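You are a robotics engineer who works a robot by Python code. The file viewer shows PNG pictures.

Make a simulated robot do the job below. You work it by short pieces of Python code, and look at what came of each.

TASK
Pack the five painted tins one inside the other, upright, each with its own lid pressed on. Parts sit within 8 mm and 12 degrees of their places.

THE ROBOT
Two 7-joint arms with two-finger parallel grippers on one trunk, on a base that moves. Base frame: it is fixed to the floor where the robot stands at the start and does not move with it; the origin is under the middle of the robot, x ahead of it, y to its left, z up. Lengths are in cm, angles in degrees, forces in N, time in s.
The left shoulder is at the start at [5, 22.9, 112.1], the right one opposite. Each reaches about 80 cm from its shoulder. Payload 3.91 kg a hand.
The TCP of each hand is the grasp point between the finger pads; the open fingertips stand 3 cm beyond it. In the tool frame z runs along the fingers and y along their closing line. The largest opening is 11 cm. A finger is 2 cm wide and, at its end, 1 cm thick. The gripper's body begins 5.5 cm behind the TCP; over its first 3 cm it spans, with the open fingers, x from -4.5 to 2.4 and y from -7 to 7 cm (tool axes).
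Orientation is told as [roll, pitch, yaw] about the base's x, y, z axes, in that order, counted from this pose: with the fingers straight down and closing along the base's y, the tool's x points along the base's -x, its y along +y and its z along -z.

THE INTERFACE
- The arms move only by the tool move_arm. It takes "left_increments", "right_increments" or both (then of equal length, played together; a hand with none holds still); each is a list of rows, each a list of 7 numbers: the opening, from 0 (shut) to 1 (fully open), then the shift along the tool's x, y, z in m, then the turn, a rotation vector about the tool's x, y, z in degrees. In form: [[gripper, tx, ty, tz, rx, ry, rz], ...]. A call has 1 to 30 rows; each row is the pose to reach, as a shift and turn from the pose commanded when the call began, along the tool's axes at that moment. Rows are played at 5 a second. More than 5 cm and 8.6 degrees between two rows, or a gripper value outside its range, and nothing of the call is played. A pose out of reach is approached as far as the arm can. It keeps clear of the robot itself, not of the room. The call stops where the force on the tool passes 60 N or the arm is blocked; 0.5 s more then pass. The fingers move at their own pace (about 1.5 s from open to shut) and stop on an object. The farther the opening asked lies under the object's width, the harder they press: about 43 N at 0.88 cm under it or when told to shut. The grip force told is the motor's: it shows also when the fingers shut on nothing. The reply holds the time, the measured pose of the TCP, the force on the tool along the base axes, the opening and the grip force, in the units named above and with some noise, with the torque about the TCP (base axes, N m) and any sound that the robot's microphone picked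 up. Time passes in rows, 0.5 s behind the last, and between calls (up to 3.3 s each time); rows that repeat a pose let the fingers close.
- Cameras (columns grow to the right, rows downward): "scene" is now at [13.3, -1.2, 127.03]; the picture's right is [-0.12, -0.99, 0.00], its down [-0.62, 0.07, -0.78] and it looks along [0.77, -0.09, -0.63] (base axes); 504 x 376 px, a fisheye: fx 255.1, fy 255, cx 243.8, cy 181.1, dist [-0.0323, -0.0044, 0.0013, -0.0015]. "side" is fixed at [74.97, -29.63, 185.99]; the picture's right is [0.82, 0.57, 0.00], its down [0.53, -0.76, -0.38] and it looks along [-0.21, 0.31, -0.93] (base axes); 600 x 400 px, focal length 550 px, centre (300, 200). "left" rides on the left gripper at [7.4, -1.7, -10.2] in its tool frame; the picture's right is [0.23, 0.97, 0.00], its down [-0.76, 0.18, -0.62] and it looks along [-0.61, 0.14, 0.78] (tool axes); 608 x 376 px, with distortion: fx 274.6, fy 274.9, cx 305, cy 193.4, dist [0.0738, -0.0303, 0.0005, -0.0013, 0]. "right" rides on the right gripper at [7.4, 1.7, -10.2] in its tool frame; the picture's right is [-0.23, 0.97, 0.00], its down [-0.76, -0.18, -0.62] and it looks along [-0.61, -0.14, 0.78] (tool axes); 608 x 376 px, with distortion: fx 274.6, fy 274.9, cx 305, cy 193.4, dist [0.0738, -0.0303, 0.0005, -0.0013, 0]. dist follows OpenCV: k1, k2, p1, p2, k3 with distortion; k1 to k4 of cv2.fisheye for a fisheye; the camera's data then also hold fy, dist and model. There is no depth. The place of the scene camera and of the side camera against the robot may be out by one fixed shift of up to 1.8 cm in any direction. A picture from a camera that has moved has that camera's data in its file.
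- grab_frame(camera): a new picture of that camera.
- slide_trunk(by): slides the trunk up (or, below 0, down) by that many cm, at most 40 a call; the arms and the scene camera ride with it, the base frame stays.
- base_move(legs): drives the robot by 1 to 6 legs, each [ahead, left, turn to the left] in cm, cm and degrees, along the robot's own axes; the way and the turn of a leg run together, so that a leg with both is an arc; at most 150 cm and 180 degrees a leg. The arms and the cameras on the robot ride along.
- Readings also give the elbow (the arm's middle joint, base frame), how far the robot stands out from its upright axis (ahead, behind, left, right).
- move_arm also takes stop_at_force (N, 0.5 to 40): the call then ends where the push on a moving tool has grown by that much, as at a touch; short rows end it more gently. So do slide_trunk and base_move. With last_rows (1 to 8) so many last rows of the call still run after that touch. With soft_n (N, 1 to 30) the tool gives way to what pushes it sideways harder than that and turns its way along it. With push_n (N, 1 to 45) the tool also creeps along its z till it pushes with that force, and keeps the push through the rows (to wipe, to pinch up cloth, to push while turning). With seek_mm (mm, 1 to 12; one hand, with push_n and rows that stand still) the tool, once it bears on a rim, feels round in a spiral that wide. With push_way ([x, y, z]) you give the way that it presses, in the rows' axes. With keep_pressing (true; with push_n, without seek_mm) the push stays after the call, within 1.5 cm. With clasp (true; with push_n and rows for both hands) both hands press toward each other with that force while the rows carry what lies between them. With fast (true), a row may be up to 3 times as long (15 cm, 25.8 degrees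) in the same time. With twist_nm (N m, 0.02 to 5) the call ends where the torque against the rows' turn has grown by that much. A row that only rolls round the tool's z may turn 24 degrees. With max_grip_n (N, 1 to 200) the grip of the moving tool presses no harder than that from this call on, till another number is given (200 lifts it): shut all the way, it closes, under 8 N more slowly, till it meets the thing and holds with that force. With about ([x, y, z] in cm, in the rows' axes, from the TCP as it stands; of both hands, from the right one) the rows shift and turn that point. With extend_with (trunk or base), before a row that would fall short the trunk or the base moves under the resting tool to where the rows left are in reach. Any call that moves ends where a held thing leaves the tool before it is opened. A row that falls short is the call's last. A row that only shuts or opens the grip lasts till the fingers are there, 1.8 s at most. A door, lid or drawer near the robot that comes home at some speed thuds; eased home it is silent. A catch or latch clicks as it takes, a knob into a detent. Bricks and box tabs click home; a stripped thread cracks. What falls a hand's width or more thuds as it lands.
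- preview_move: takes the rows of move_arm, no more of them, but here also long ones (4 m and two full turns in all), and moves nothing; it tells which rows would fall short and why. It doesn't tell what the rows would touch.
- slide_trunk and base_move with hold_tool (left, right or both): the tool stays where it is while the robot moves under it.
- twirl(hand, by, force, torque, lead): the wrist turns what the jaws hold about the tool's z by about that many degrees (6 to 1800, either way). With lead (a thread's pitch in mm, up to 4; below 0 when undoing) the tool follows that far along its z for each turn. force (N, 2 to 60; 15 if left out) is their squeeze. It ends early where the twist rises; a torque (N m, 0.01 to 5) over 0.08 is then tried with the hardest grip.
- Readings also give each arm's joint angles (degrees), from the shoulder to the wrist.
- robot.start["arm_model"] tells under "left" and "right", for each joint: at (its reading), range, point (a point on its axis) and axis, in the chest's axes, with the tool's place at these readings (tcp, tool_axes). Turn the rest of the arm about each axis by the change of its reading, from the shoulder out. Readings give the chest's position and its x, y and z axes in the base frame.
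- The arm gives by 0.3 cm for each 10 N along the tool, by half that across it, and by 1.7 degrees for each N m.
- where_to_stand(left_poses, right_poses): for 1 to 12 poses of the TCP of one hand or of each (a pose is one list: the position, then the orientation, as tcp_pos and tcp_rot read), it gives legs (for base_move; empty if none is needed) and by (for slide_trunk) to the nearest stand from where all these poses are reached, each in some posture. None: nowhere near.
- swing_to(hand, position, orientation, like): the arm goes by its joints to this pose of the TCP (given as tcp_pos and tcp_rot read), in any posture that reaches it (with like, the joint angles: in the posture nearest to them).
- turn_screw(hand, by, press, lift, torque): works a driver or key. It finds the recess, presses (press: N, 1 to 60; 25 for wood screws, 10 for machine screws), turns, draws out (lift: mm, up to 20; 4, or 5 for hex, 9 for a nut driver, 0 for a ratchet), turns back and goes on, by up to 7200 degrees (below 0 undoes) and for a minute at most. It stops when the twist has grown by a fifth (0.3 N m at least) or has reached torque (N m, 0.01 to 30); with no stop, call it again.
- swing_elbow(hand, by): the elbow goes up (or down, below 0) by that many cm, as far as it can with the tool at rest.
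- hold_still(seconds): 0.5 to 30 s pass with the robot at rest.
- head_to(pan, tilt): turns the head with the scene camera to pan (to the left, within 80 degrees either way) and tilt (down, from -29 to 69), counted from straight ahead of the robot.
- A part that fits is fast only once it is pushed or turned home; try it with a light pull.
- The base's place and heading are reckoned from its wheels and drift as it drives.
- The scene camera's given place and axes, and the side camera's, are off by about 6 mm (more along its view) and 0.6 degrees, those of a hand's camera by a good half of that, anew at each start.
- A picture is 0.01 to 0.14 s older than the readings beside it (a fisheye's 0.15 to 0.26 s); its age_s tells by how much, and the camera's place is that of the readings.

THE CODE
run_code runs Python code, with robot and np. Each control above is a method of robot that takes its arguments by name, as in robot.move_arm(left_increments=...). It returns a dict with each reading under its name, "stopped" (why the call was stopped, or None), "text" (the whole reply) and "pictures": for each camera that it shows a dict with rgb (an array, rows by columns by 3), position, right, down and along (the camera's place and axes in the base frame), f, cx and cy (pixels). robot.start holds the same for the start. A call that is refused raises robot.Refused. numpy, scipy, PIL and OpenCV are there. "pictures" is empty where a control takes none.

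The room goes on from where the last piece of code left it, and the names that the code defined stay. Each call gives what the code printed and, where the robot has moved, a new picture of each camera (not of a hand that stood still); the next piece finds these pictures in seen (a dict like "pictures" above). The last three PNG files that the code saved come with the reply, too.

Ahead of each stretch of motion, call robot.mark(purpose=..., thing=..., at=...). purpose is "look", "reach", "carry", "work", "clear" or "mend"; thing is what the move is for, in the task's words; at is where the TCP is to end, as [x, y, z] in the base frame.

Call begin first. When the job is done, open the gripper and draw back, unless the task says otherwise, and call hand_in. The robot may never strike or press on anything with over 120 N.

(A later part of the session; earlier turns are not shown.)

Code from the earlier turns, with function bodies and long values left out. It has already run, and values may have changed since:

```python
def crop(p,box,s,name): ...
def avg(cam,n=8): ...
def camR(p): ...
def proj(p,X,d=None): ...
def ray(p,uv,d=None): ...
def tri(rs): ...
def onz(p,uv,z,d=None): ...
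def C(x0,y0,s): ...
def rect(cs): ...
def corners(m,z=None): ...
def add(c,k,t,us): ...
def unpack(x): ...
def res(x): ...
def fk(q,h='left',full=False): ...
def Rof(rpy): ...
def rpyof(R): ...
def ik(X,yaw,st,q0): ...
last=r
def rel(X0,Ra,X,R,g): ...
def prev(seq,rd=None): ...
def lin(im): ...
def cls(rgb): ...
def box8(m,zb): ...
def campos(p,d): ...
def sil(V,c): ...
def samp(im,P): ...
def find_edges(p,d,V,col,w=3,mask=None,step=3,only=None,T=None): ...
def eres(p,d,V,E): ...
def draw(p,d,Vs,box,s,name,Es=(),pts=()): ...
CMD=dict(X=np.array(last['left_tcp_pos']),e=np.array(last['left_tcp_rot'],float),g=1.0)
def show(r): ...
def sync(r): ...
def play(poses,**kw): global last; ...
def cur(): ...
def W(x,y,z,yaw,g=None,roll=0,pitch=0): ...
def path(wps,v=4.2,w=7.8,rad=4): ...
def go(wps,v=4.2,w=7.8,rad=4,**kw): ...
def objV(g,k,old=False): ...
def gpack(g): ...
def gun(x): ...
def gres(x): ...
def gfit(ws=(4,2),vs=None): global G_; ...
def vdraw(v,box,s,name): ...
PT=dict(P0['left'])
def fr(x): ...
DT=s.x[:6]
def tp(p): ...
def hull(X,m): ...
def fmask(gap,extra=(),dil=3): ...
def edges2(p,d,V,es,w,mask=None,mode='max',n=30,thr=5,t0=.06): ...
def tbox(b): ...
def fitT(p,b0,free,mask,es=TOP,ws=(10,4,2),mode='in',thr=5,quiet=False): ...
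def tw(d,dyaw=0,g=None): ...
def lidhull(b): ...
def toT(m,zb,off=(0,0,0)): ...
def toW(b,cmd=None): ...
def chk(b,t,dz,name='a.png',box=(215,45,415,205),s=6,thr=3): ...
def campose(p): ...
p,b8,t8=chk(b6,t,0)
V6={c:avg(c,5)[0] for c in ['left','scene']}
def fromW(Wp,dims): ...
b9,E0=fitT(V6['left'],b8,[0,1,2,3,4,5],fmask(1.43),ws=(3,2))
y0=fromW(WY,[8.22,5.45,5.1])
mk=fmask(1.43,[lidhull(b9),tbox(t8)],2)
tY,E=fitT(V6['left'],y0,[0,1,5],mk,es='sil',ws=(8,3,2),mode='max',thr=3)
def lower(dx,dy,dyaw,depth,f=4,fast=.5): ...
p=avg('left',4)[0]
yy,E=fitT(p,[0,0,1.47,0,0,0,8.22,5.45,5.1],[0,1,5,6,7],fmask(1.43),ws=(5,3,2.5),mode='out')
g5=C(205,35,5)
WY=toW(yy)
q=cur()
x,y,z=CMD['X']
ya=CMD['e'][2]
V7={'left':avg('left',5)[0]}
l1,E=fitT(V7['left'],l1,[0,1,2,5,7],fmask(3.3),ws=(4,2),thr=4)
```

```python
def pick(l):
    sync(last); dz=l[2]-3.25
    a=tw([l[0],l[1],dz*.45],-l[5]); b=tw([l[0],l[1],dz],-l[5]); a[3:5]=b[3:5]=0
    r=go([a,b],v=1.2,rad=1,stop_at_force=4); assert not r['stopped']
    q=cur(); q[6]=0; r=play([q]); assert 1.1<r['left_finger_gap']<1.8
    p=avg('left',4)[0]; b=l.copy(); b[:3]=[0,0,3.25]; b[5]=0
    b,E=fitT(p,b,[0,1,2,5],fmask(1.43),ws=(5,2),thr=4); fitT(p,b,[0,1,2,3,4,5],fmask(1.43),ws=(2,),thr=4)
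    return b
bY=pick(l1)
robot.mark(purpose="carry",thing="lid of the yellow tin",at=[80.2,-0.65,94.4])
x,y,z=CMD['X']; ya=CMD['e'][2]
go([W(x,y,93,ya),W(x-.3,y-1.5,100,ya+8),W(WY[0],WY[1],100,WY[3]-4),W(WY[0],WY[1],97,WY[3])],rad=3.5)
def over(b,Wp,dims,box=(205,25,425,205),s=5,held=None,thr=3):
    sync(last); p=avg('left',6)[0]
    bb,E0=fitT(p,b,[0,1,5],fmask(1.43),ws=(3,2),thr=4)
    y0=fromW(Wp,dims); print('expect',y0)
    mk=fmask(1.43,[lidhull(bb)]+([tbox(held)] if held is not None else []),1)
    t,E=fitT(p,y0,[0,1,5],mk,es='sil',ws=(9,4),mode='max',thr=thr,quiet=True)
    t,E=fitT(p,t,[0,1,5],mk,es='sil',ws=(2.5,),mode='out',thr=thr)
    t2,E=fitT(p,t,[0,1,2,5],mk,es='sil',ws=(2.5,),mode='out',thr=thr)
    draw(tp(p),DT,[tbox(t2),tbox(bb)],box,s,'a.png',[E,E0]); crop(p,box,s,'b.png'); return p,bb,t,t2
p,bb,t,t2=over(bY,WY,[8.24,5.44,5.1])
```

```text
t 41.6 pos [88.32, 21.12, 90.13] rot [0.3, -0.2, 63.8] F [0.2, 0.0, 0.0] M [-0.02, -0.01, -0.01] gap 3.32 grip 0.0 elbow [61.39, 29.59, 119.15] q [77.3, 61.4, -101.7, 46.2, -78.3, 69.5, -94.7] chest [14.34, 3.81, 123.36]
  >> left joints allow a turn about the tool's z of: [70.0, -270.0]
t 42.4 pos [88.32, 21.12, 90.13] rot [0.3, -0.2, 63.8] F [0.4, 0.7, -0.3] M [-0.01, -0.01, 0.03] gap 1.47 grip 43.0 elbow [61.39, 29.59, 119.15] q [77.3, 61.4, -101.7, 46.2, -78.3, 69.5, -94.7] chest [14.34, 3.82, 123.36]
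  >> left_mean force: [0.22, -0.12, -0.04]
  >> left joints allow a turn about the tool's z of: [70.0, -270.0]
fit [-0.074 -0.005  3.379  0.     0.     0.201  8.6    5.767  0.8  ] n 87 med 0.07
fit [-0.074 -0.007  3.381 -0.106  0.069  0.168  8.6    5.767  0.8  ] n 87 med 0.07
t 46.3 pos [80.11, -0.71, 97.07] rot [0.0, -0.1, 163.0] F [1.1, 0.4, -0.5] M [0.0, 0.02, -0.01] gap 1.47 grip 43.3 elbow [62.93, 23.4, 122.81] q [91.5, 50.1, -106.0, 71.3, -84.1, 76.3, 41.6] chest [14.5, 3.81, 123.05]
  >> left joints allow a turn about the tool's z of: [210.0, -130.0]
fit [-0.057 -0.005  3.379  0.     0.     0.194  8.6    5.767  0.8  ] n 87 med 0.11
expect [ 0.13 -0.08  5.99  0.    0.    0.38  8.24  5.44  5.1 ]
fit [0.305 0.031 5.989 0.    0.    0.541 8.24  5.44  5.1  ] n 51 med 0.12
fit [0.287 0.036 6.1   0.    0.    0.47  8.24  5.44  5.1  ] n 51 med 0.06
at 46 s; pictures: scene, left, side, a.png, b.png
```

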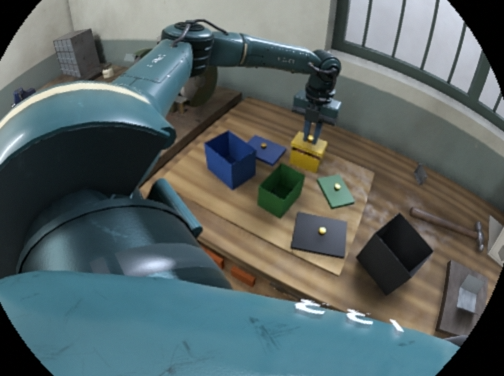

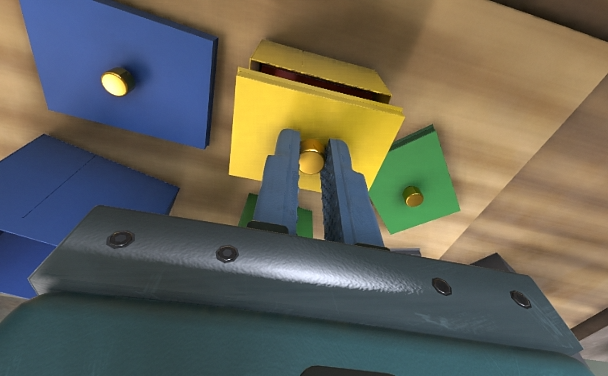

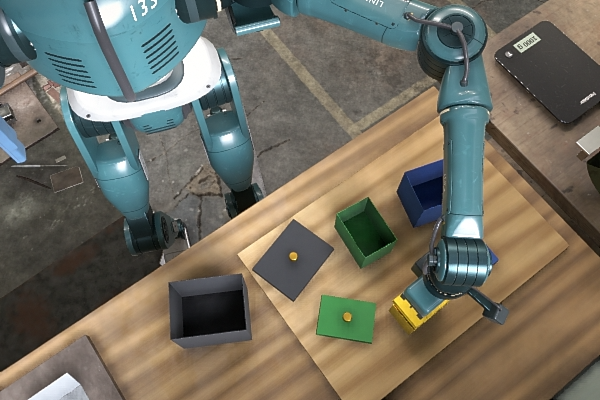

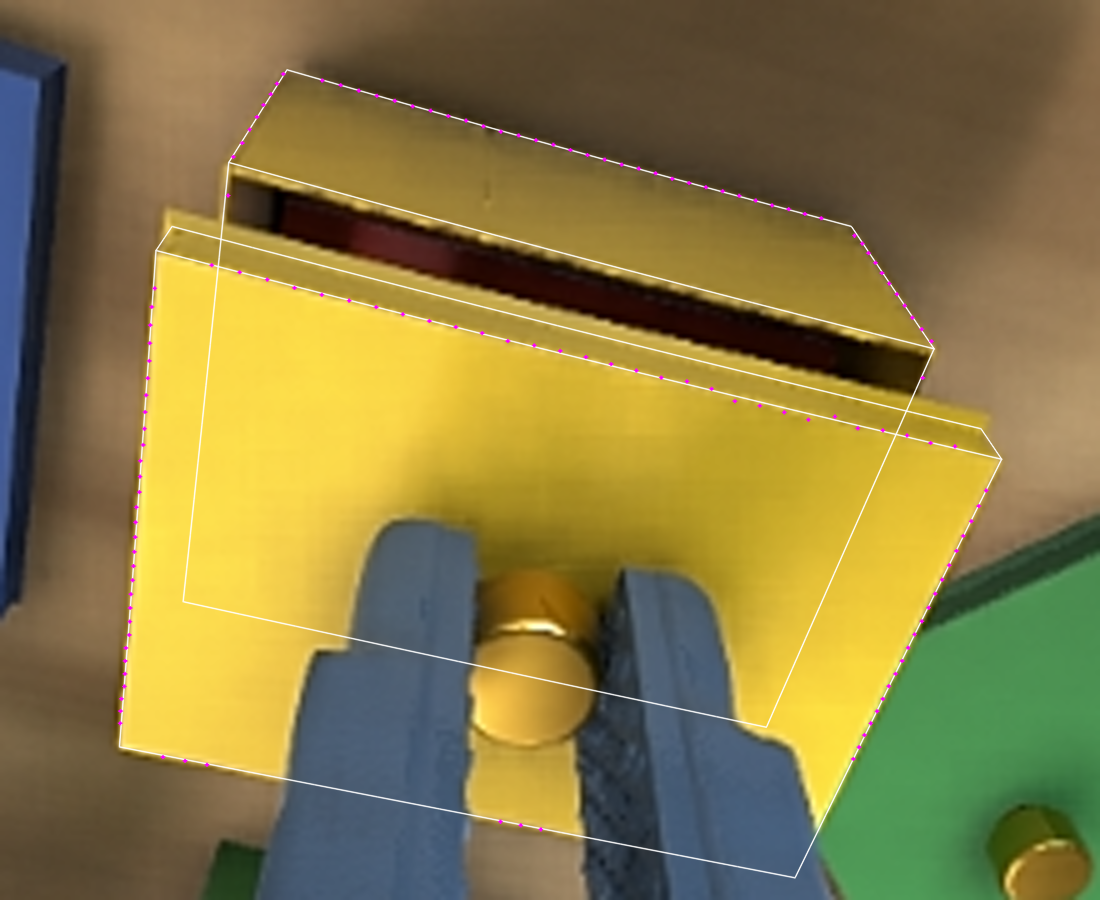

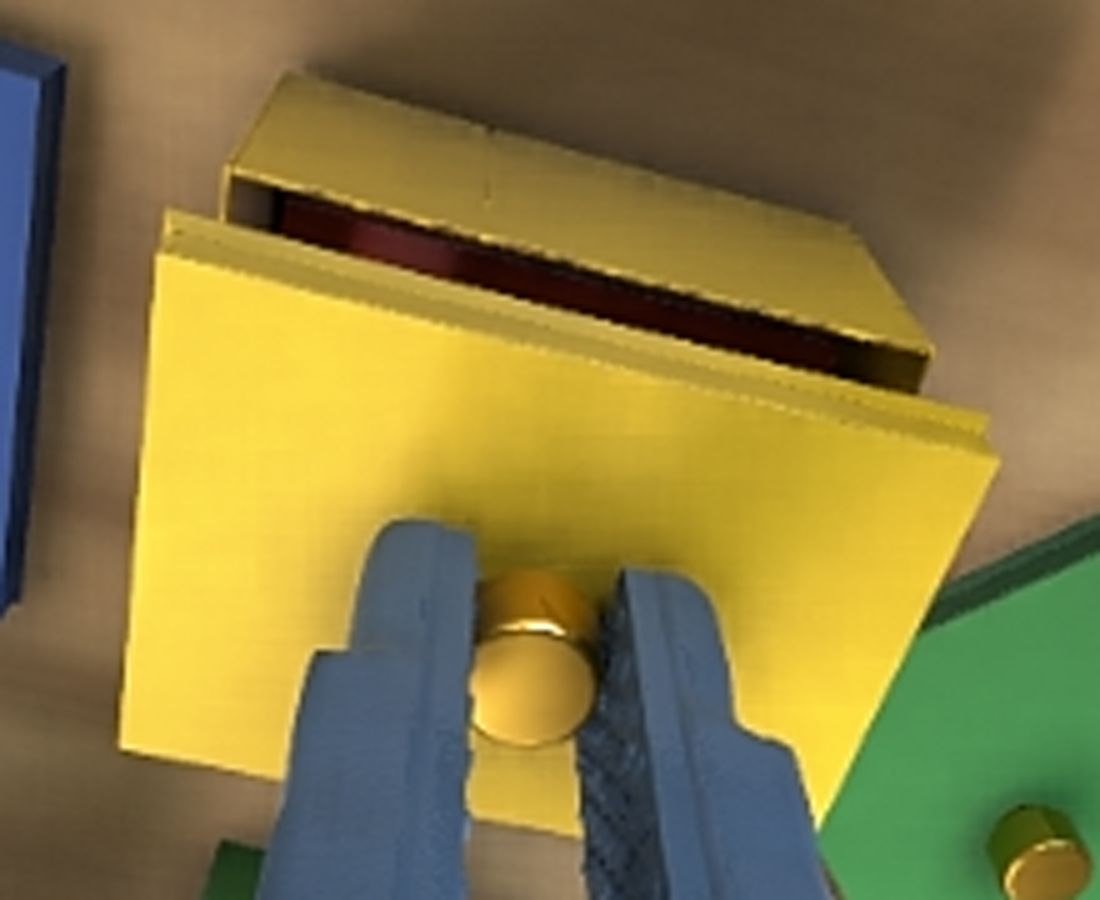

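```python
def closein(bb,t,gap=.55):
    dz=t[2]-bb[2]-1.0-gap; Wn=toW(t)
    a=tw([t[0]-bb[0],t[1]-bb[1],dz*.6],bb[5]-t[5]); b=tw([t[0]-bb[0],t[1]-bb[1],dz],bb[5]-t[5])
    play([(cur()+a)/2,a,b]); return Wn
WY=closein(bb,(t+t2)/2)
p,bb,t,t2=over(bY,WY,[8.24,5.44,5.1]); tm=(t+t2)/2; d=tm-bb; print(d[:6])
if np.hypot(d[0],d[1])<.25 and abs(d[5])<1 and abs(t[2]-t2[2])<.3:
    robot.mark(purpose="work",thing="lid of the yellow tin",at=[80.3,-0.7,94.5])
    z0=CMD['X'][2]; r=lower(d[0],d[1],-d[5],d[2]-.1,f=6,fast=.25); print('went',z0-r['left_tcp_pos'][2],'of',d[2]-.1)
    p,b6,t6=chk(bb,tm,z0-r['left_tcp_pos'][2],box=(205,35,425,205),s=5)
```

```text
t 47.3 pos [80.53, -0.73, 95.95] rot [0.1, -0.1, 162.6] F [-0.4, 0.6, -1.2] M [-0.01, -0.01, 0.03] gap 1.47 grip 43.7 elbow [63.13, 22.58, 122.28] q [90.1, 48.9, -105.9, 69.0, -84.0, 75.2, 40.1] chest [14.5, 3.81, 123.05]
  >> left joints allow a turn about the tool's z of: [210.0, -130.0]
fit [-0.057 -0.005  3.379  0.     0.     0.162  8.6    5.767  0.8  ] n 87 med 0.12
expect [-0.11  0.13  4.93  0.    0.    0.11  8.24  5.44  5.1 ]
fit [-0.178 -0.099  4.926  0.     0.    -0.042  8.24   5.44   5.1  ] n 46 med 0.09
fit [-0.189 -0.098  4.977  0.     0.    -0.085  8.24   5.44   5.1  ] n 46 med 0.08
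[-0.13 -0.09  1.57  0.    0.   -0.23]
t 49.8 pos [80.36, -0.73, 94.55] rot [0.1, -0.1, 162.6] F [0.7, 0.0, 0.6] M [0.01, 0.02, 0.02] gap 1.47 grip 42.7 elbow [63.29, 22.93, 121.78] q [88.5, 48.8, -106.1, 69.1, -84.5, 73.5, 40.3] chest [14.48, 3.81, 123.05]
  >> left joints allow a turn about the tool's z of: [210.0, -130.0]
  >> stopped in row 9 (left hand): the force on the tool changed by as much as was asked; the commanded pose now lies on the row's line, as far along as the tool got
went 1.4000000000000057 of 1.4721092081320615
fit [-0.045  0.008  3.356  0.643 -0.062  0.252  8.6    5.767  0.8  ] n 87 med 0.07
fit [ 0.038 -0.063  3.551  0.     0.     0.19   8.24   5.44   5.1  ] n 44 med 0.1
at 50 s; pictures: scene, left, side, b.png, a.png
```

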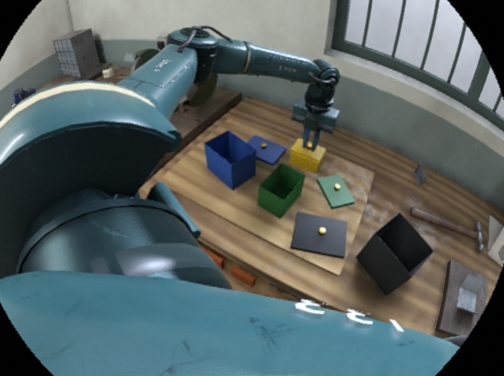

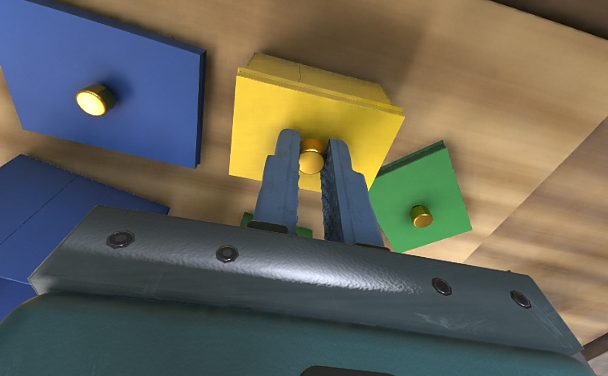

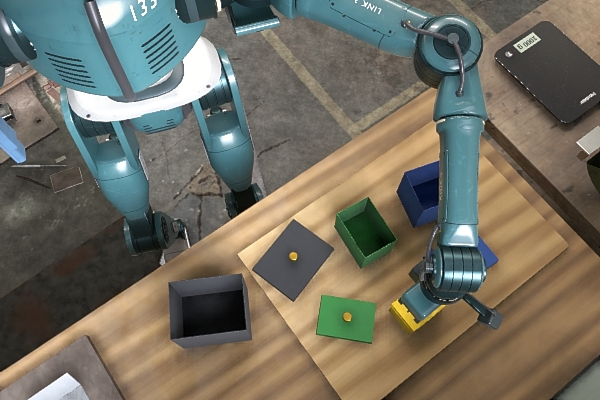

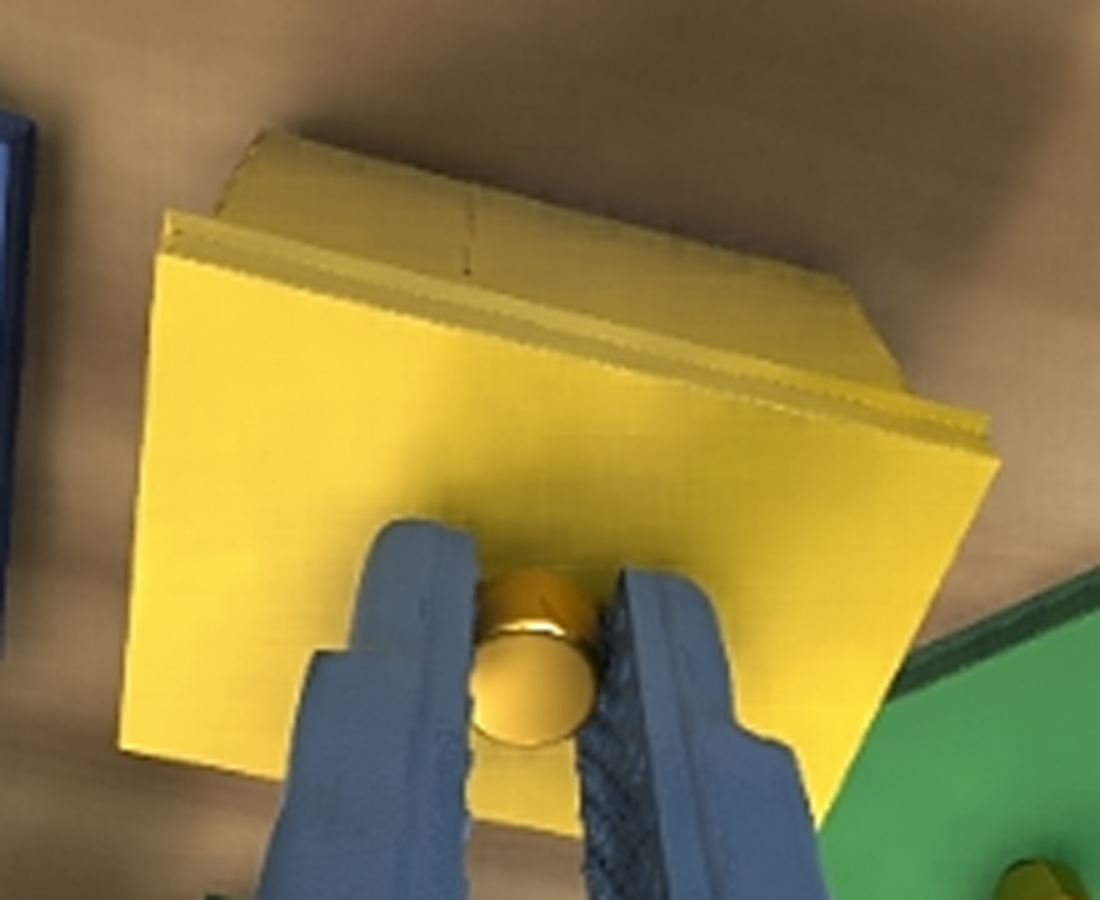

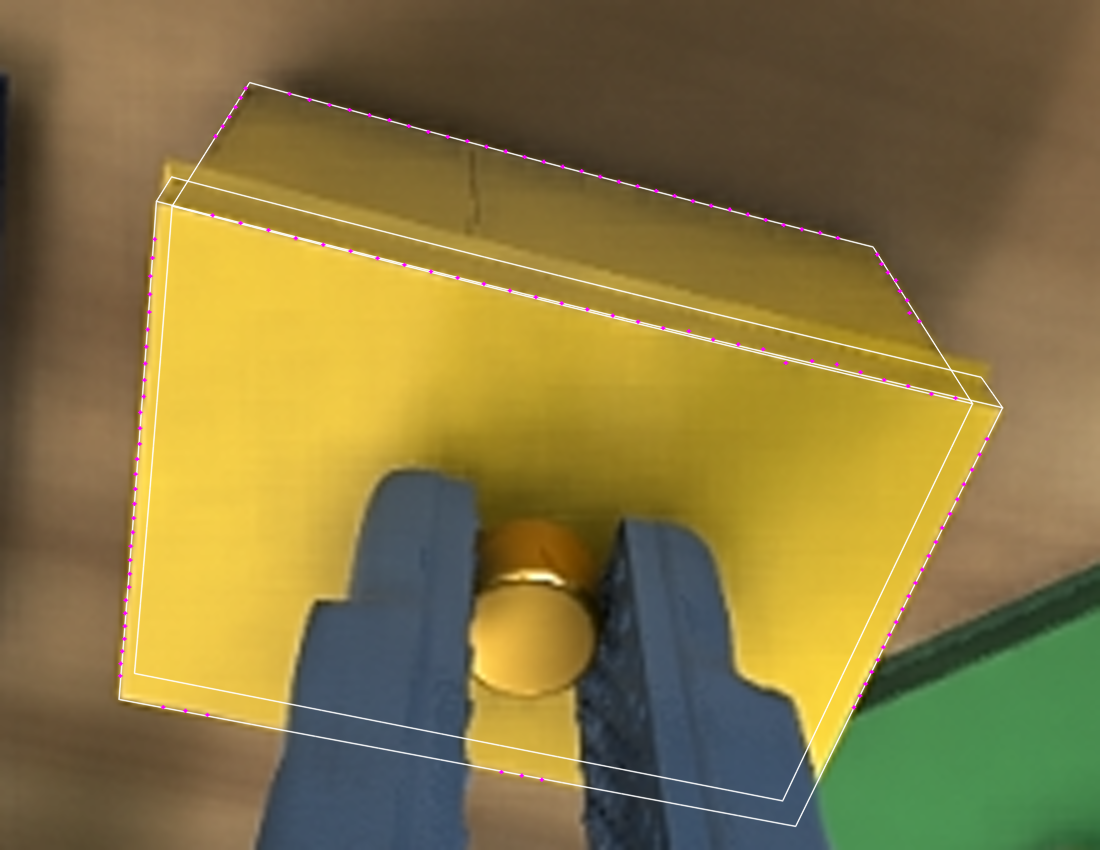

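```python
def press_lift(thing,at,n=22,rows=5):
    keep=dict(CMD); r=play([cur()]*rows,push_n=n)
    if 'snap' not in r['text']: return False
    CMD.update(keep); robot.mark(purpose="carry",thing=thing,at=at)
    r=play([tw([0,0,-d]) for d in [.6,1.2,1.6,2.0,2.4]]); sync(r); return True
ok=press_lift("yellow tin",[65.3,5,94.7])
t=tm.copy(); t[2]=3.48
p,bY2,hY=chk(b6,t,0,box=(205,35,425,205),s=5)
```

```text
t 51.0 pos [80.29, -0.69, 94.34] rot [0.1, 0.4, 162.6] F [0.9, 2.5, 21.7] M [0.15, 0.04, 0.0] gap 1.47 grip 43.0 elbow [63.39, 22.43, 122.02] q [88.0, 48.7, -105.9, 68.7, -84.8, 73.0, 40.3] chest [14.26, 3.95, 123.04]
  >> left_mean force: [0.75, 2.31, 14.99]
  >> left joints allow a turn about the tool's z of: [210.0, -130.0]
  >> heard: snap
t 52.4 pos [80.21, -0.83, 95.4] rot [0.1, -0.2, 162.6] F [-0.2, 0.5, -2.7] M [-0.02, 0.03, -0.02] gap 1.47 grip 42.5 elbow [63.42, 22.69, 122.28] q [89.3, 49.2, -105.5, 70.0, -84.7, 74.8, 40.7] chest [14.39, 3.95, 122.94]
  >> left joints allow a turn about the tool's z of: [210.0, -130.0]
fit [-0.049  0.006  3.353  0.502 -0.355  0.246  8.6    5.767  0.8  ] n 87 med 0.07
fit [-0.019 -0.017  3.48   0.     0.     0.171  8.24   5.44   5.1  ] n 44 med 0.06
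at 52 s; pictures: scene, left, side, a.png
```

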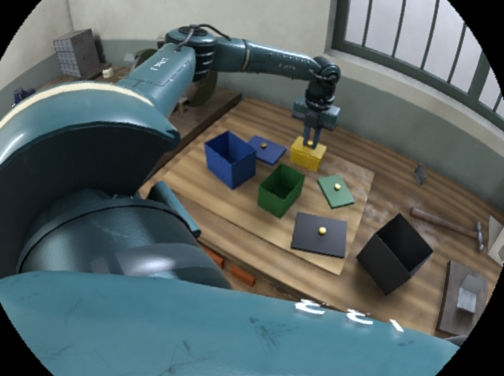

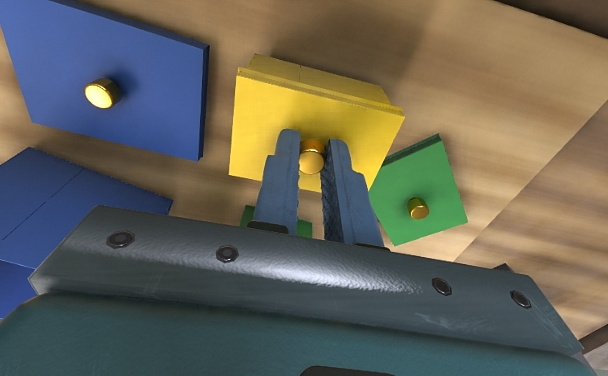

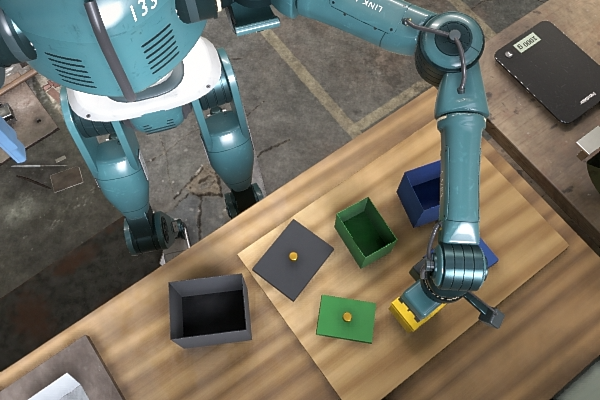

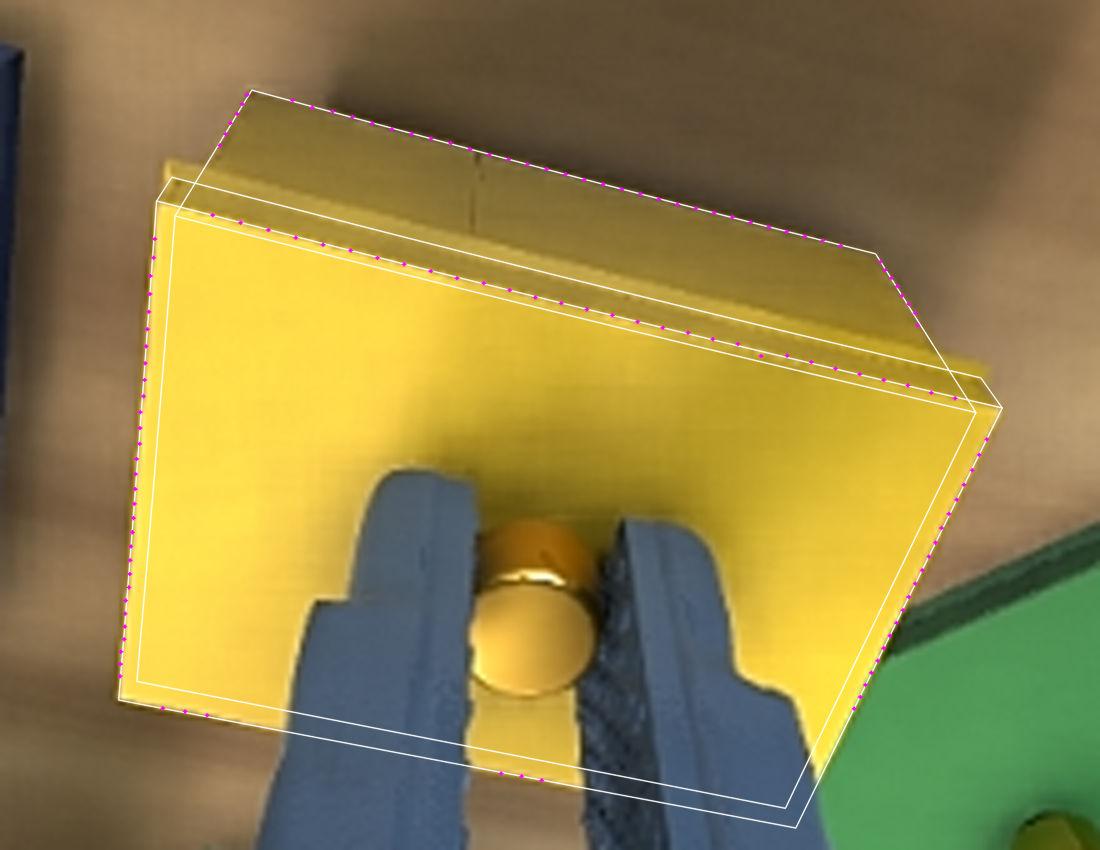

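```python
WG=np.array([65.25,4.95,93.03,65.1]); dG=[9.56,6.76,7.1]
x,y,z=CMD['X']; ya=CMD['e'][2]
go([W(x,y,97.5,ya),W(x,y,104.6,ya-14),W(WG[0],WG[1],104.6,WG[3]+2),W(WG[0],WG[1],102.7,WG[3])],v=3,w=7,rad=3)
p,bb,t,t2=over(bY2,WG,dG,held=hY,box=(205,15,425,205))
```

```text
t 56.2 pos [65.49, 4.98, 102.87] rot [0.2, -0.1, 65.3] F [0.3, 0.5, -2.8] M [-0.02, -0.04, 0.0] gap 1.47 grip 43.1 elbow [59.41, 34.28, 124.55] q [98.2, 71.6, -101.9, 116.0, -89.4, 85.4, -32.4] chest [14.4, 3.95, 122.99]
  >> left joints allow a turn about the tool's z of: [140.0, -200.0]
fit [-0.052  0.     3.353  0.502 -0.355  0.366  8.6    5.767  0.8  ] n 87 med 0.12
expect [0.14 0.17 9.84 0.   0.   0.2  9.56 6.76 7.1 ]
fit [ 0.198 -0.03   9.84   0.     0.     0.507  9.56   6.76   7.1  ] n 61 med 0.15
fit [ 0.206 -0.027  9.764  0.     0.     0.573  9.56   6.76   7.1  ] n 62 med 0.19
at 56 s; pictures: scene, left, side, a.png, b.png
```

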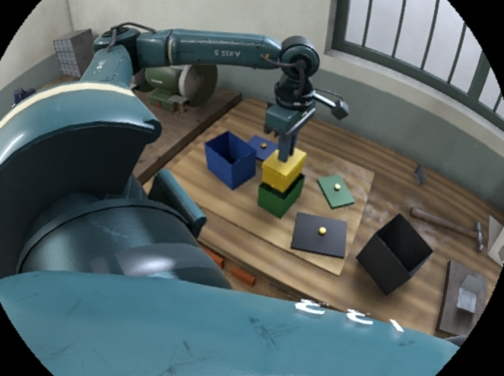

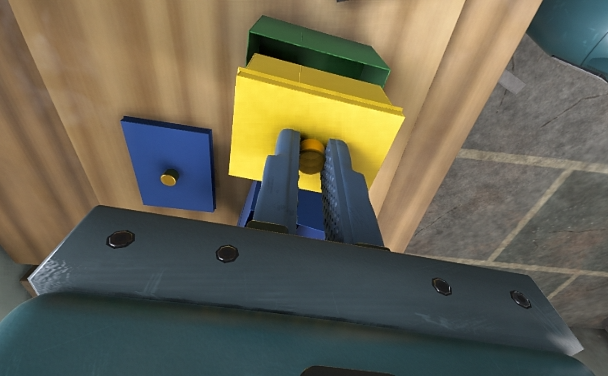

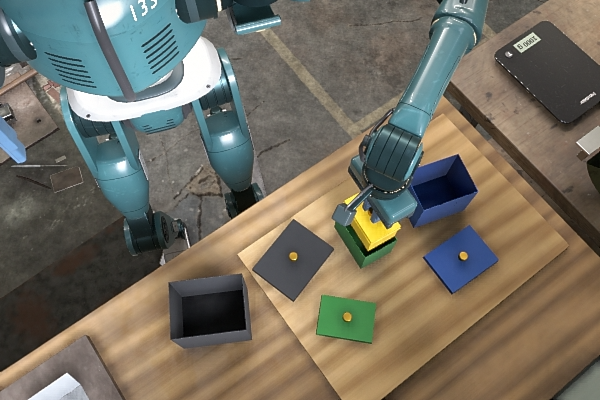

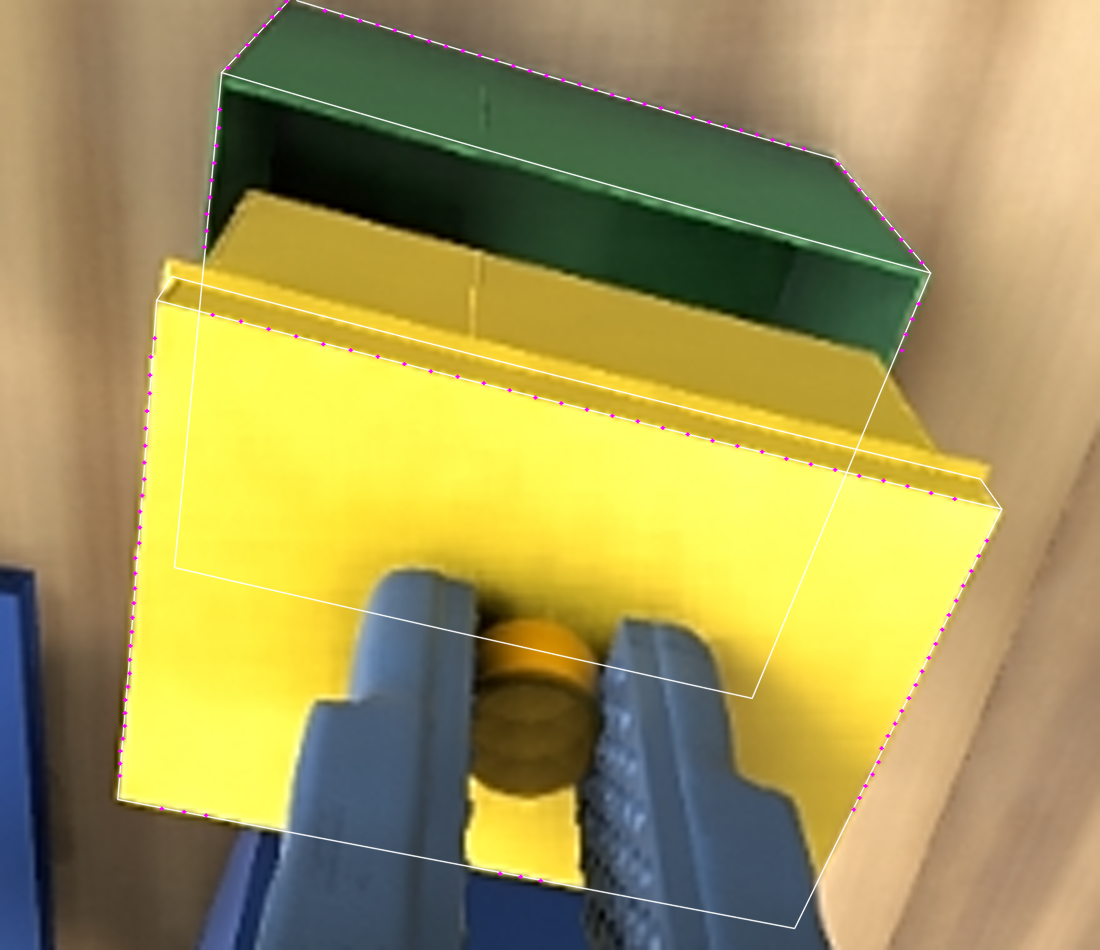

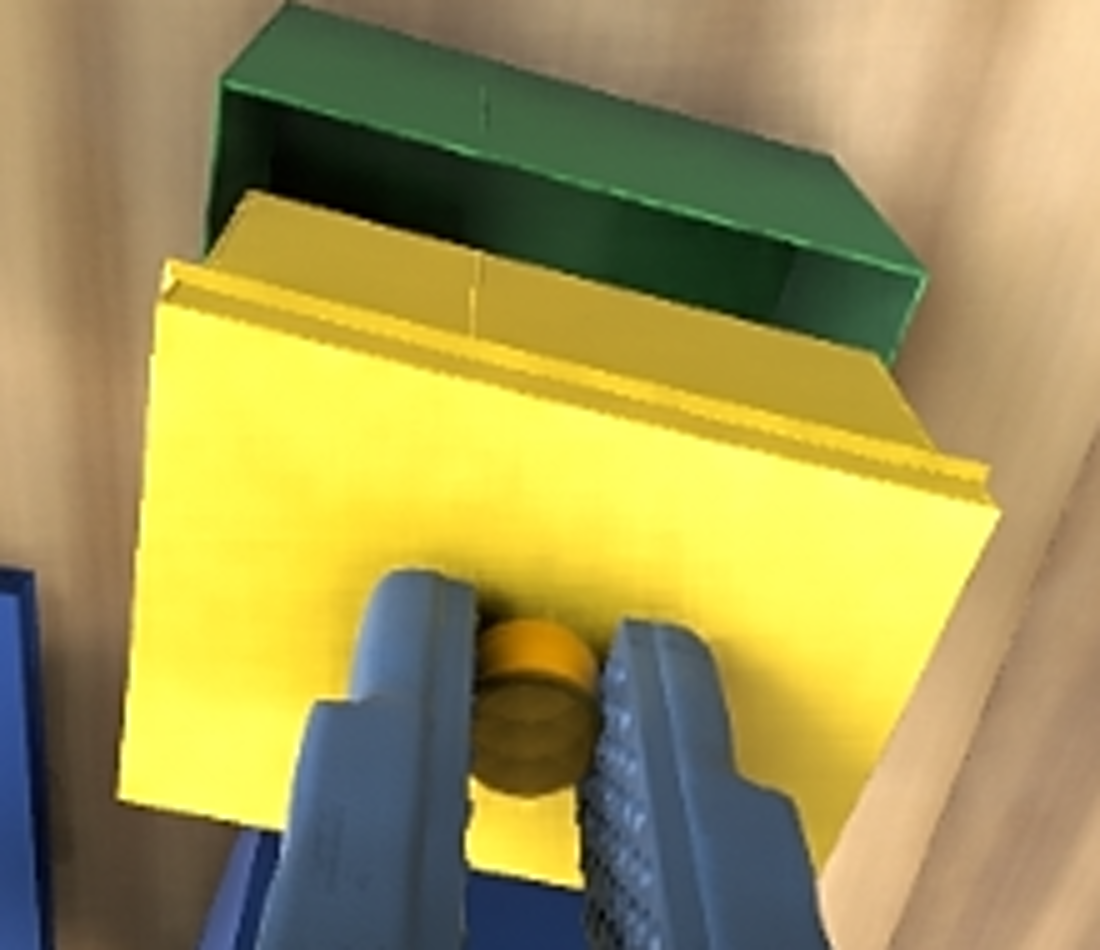

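```python
r=lower(.16,-.03,-.2,8.25)
p=avg('left',5)[0]
gg,E=fitT(p,[0,0,r['left_tcp_pos'][2]-93.05,0,0,.3,9.56,6.76,7.1],[0,1,2,5,7],fmask(1.43),ws=(9,4,2.5),mode='out')
draw(tp(p),DT,[tbox(gg)],(190,15,450,225),5,'a.png',[E])
```

```text
t 61.3 pos [65.29, 4.82, 94.62] rot [0.1, -0.1, 64.8] F [-0.2, 0.3, -1.8] M [-0.02, 0.0, -0.01] gap 1.47 grip 43.0 elbow [60.13, 33.22, 122.45] q [89.4, 69.0, -107.8, 113.2, -97.6, 73.4, -31.6] chest [14.36, 3.84, 123.26]
  >> left joints allow a turn about the tool's z of: [140.0, -200.0]
  >> stopped in row 22 (left hand): the force on the tool changed by as much as was asked; the commanded pose now lies on the row's line, as far along as the tool got
fit [-0.071 -0.023  1.555  0.     0.    -0.21   9.56   6.769  7.1  ] n 89 med 0.14
at 61 s; pictures: scene, left, side, a.png
```

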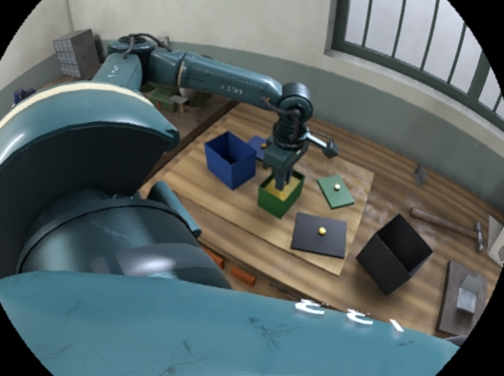

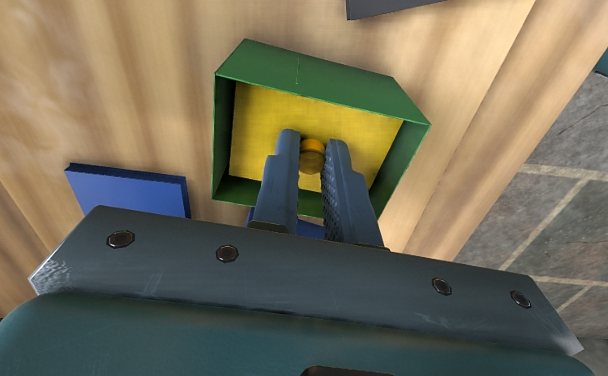

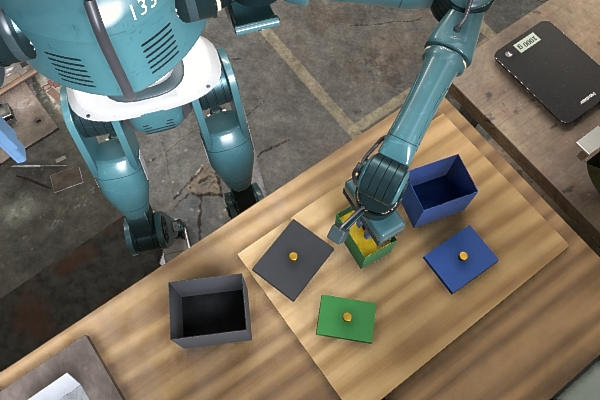

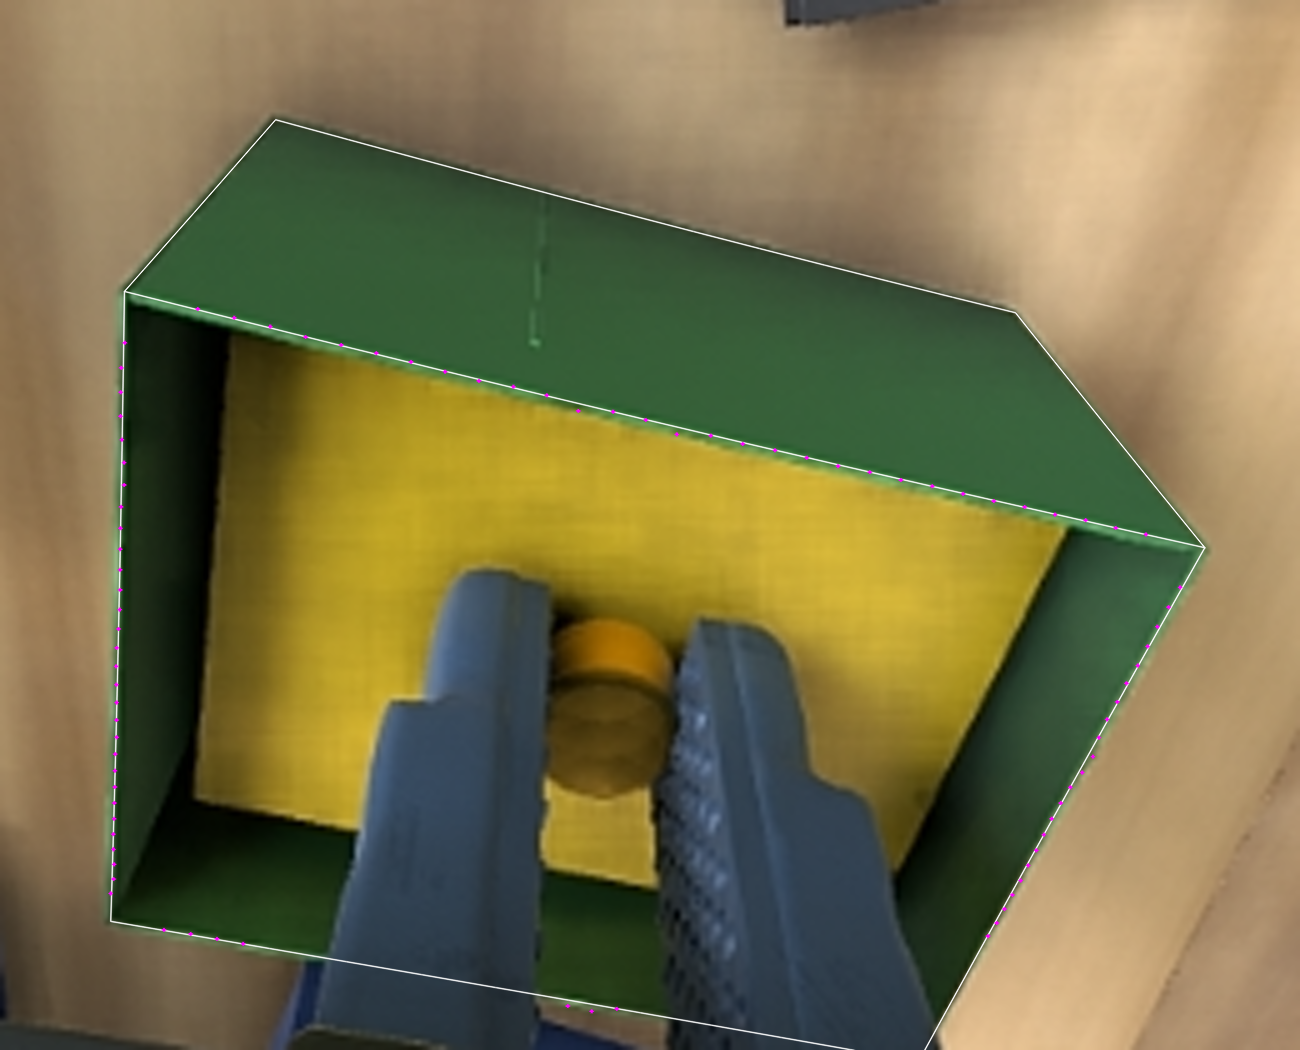

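```python
WG=toW(gg); print(WG)
def release_to(thing,lid,X,ya2,dims,box=(195,5,435,195)):
    x,y,z=CMD['X']; ya=CMD['e'][2]
    robot.mark(purpose="clear",thing=thing,at=[round(float(x),1),round(float(y),1),round(float(z)+5,1)])
    q=cur(); q[6]=.3; play([q])
    robot.mark(purpose="reach",thing=lid,at=[X[0],X[1],90])
    sg=np.sign(ya2-ya)
    go([W(x,y,z+2.5,ya),W(x,y,z+6,ya+4*sg),W(X[0],X[1],z+5,ya2-4*sg),W(X[0],X[1],93.3,ya2)],rad=3.5)
    p=avg('left',5)[0]; z=last['left_tcp_pos'][2]-86.77
    l,E=fitT(p,[0,0,z,0,0,0,*dims,.8],[0,1,5],fmask(3.3),ws=(14,6),thr=4)
    l,E=fitT(p,l,[0,1,2,5,7],fmask(3.3),ws=(4,2),thr=4)
    draw(tp(p),DT,[tbox(l)],box,5,'a.png',[E]); return p,l
p,l1=release_to("yellow tin","lid of the green tin",[71.0,-9.4],116.3,[9.92,7.1])
```

```text
[65.34  4.88 93.06 65.01]
t 61.8 pos [65.31, 4.81, 94.63] rot [0.1, -0.1, 64.8] F [0.7, -0.2, 0.0] M [0.0, -0.02, 0.02] gap 3.35 grip 0.0 elbow [60.13, 33.22, 122.45] q [89.4, 69.0, -107.7, 113.2, -97.6, 73.4, -31.6] chest [14.35, 3.84, 123.26]
  >> left_mean force: [-0.04, 0.08, -0.7]
  >> left joints allow a turn about the tool's z of: [140.0, -200.0]
t 64.4 pos [70.92, -9.41, 93.49] rot [-0.2, 0.2, 116.6] F [-0.7, 0.4, 0.3] M [-0.02, 0.02, -0.03] gap 3.35 grip 0.0 elbow [63.21, 18.45, 120.95] q [86.5, 41.1, -104.1, 81.8, -90.7, 73.3, 15.8] chest [14.41, 3.73, 123.0]
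  >> left joints allow a turn about the tool's z of: [180.0, -150.0]
fit [ 0.074 -0.067  6.72   0.     0.     0.351  9.92   7.1    0.8  ] n 92 med 0.21
fit [ 0.073 -0.062  6.69   0.     0.     0.3    9.92   7.106  0.8  ] n 92 med 0.11
at 64 s; pictures: scene, left, side, a.png
```

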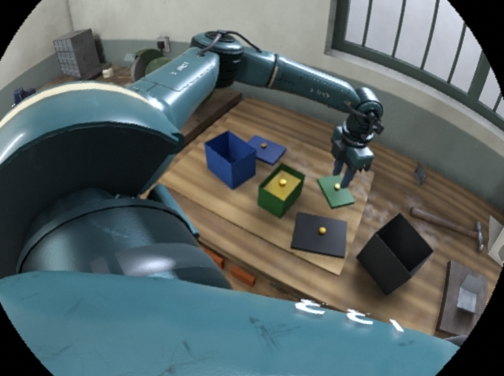

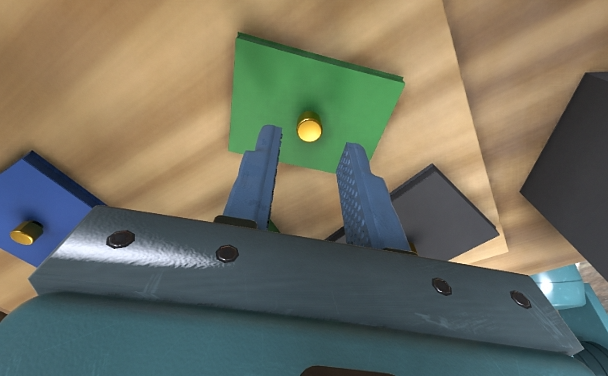

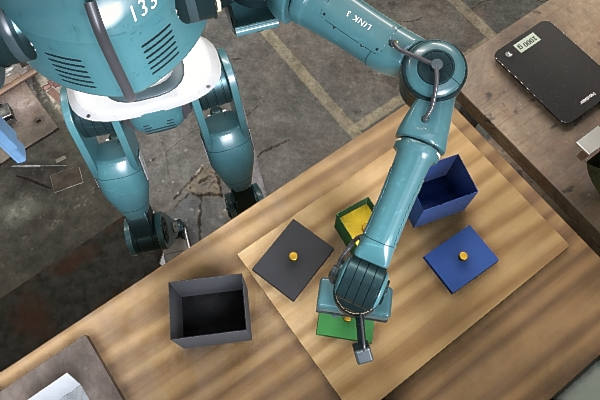

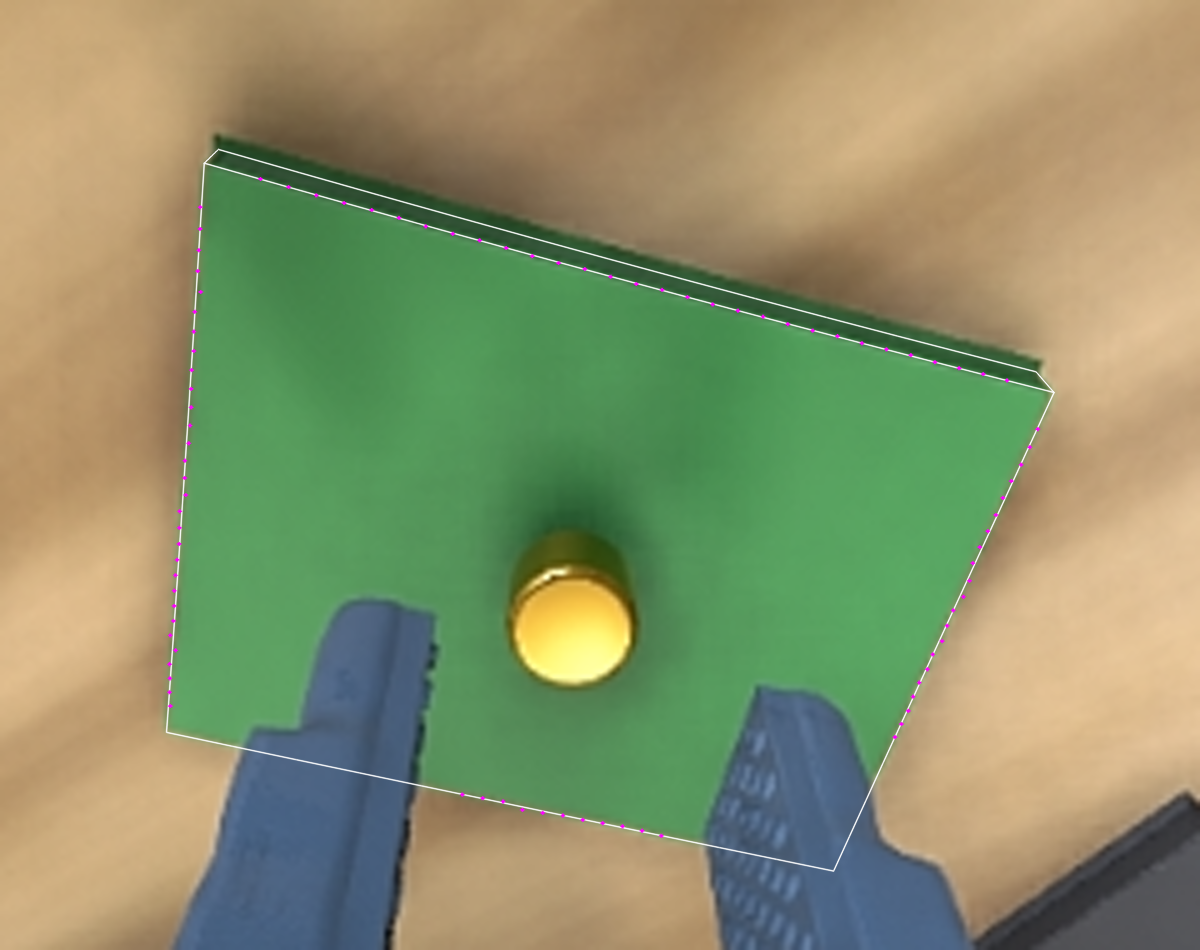

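```python
bG=pick(l1)
robot.mark(purpose="carry",thing="lid of the green tin",at=[65.3,4.9,96.4])
x,y,z=CMD['X']; ya=CMD['e'][2]
go([W(x,y,93,ya),W(x,y,101,ya-8),W(WG[0],WG[1],101,WG[3]+1),W(WG[0],WG[1],98.3,WG[3])],v=3.5,rad=3)
p,bb,t,t2=over(bG,WG,dG,box=(195,15,435,215)); tm=(t+t2)/2; d=tm-bb; print(d[:6])
```

```text
t 66.3 pos [71.08, -9.3, 89.9] rot [0.2, 0.1, 116.4] F [-0.6, -0.1, 1.4] M [0.03, 0.0, 0.01] gap 3.35 grip 0.0 elbow [63.52, 17.73, 119.17] q [82.6, 39.6, -104.6, 78.3, -91.7, 69.8, 14.4] chest [14.4, 3.74, 123.01]
  >> left joints allow a turn about the tool's z of: [180.0, -150.0]
t 67.1 pos [71.1, -9.31, 89.9] rot [0.1, 0.2, 116.4] F [1.2, -0.6, 4.4] M [-0.03, -0.04, 0.0] gap 1.43 grip 42.9 elbow [63.52, 17.73, 119.17] q [82.6, 39.6, -104.6, 78.3, -91.8, 69.8, 14.4] chest [14.39, 3.75, 123.0]
  >> left_mean force: [0.59, 0.44, 2.14]
  >> left joints allow a turn about the tool's z of: [180.0, -150.0]
fit [ 0.035 -0.001  3.155  0.     0.     0.078  9.92   7.106  0.8  ] n 90 med 0.18
fit [ 0.034  0.007  3.154  0.225 -0.186  0.136  9.92   7.106  0.8  ] n 90 med 0.17
t 69.9 pos [65.52, 4.99, 98.02] rot [0.1, 0.1, 65.1] F [0.0, -0.5, -0.6] M [0.0, -0.02, 0.01] gap 1.43 grip 43.0 elbow [59.61, 33.81, 123.21] q [90.5, 70.9, -102.8, 114.4, -94.9, 78.6, -32.8] chest [14.36, 3.88, 123.55]
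  >> left joints allow a turn about the tool's z of: [140.0, -200.0]
fit [0.032 0.009 3.155 0.    0.    0.134 9.92  7.106 0.8  ] n 90 med 0.13
expect [0.17 0.11 4.96 0.   0.   0.09 9.56 6.76 7.1 ]
fit [0.273 0.13  4.956 0.    0.    0.119 9.56  6.76  7.1  ] n 59 med 0.07
fit [0.268 0.128 5.009 0.    0.    0.065 9.56  6.76  7.1  ] n 59 med 0.06
[ 0.24  0.12  1.83  0.    0.   -0.04]
at 70 s; pictures: scene, left, side, a.png, b.png
```

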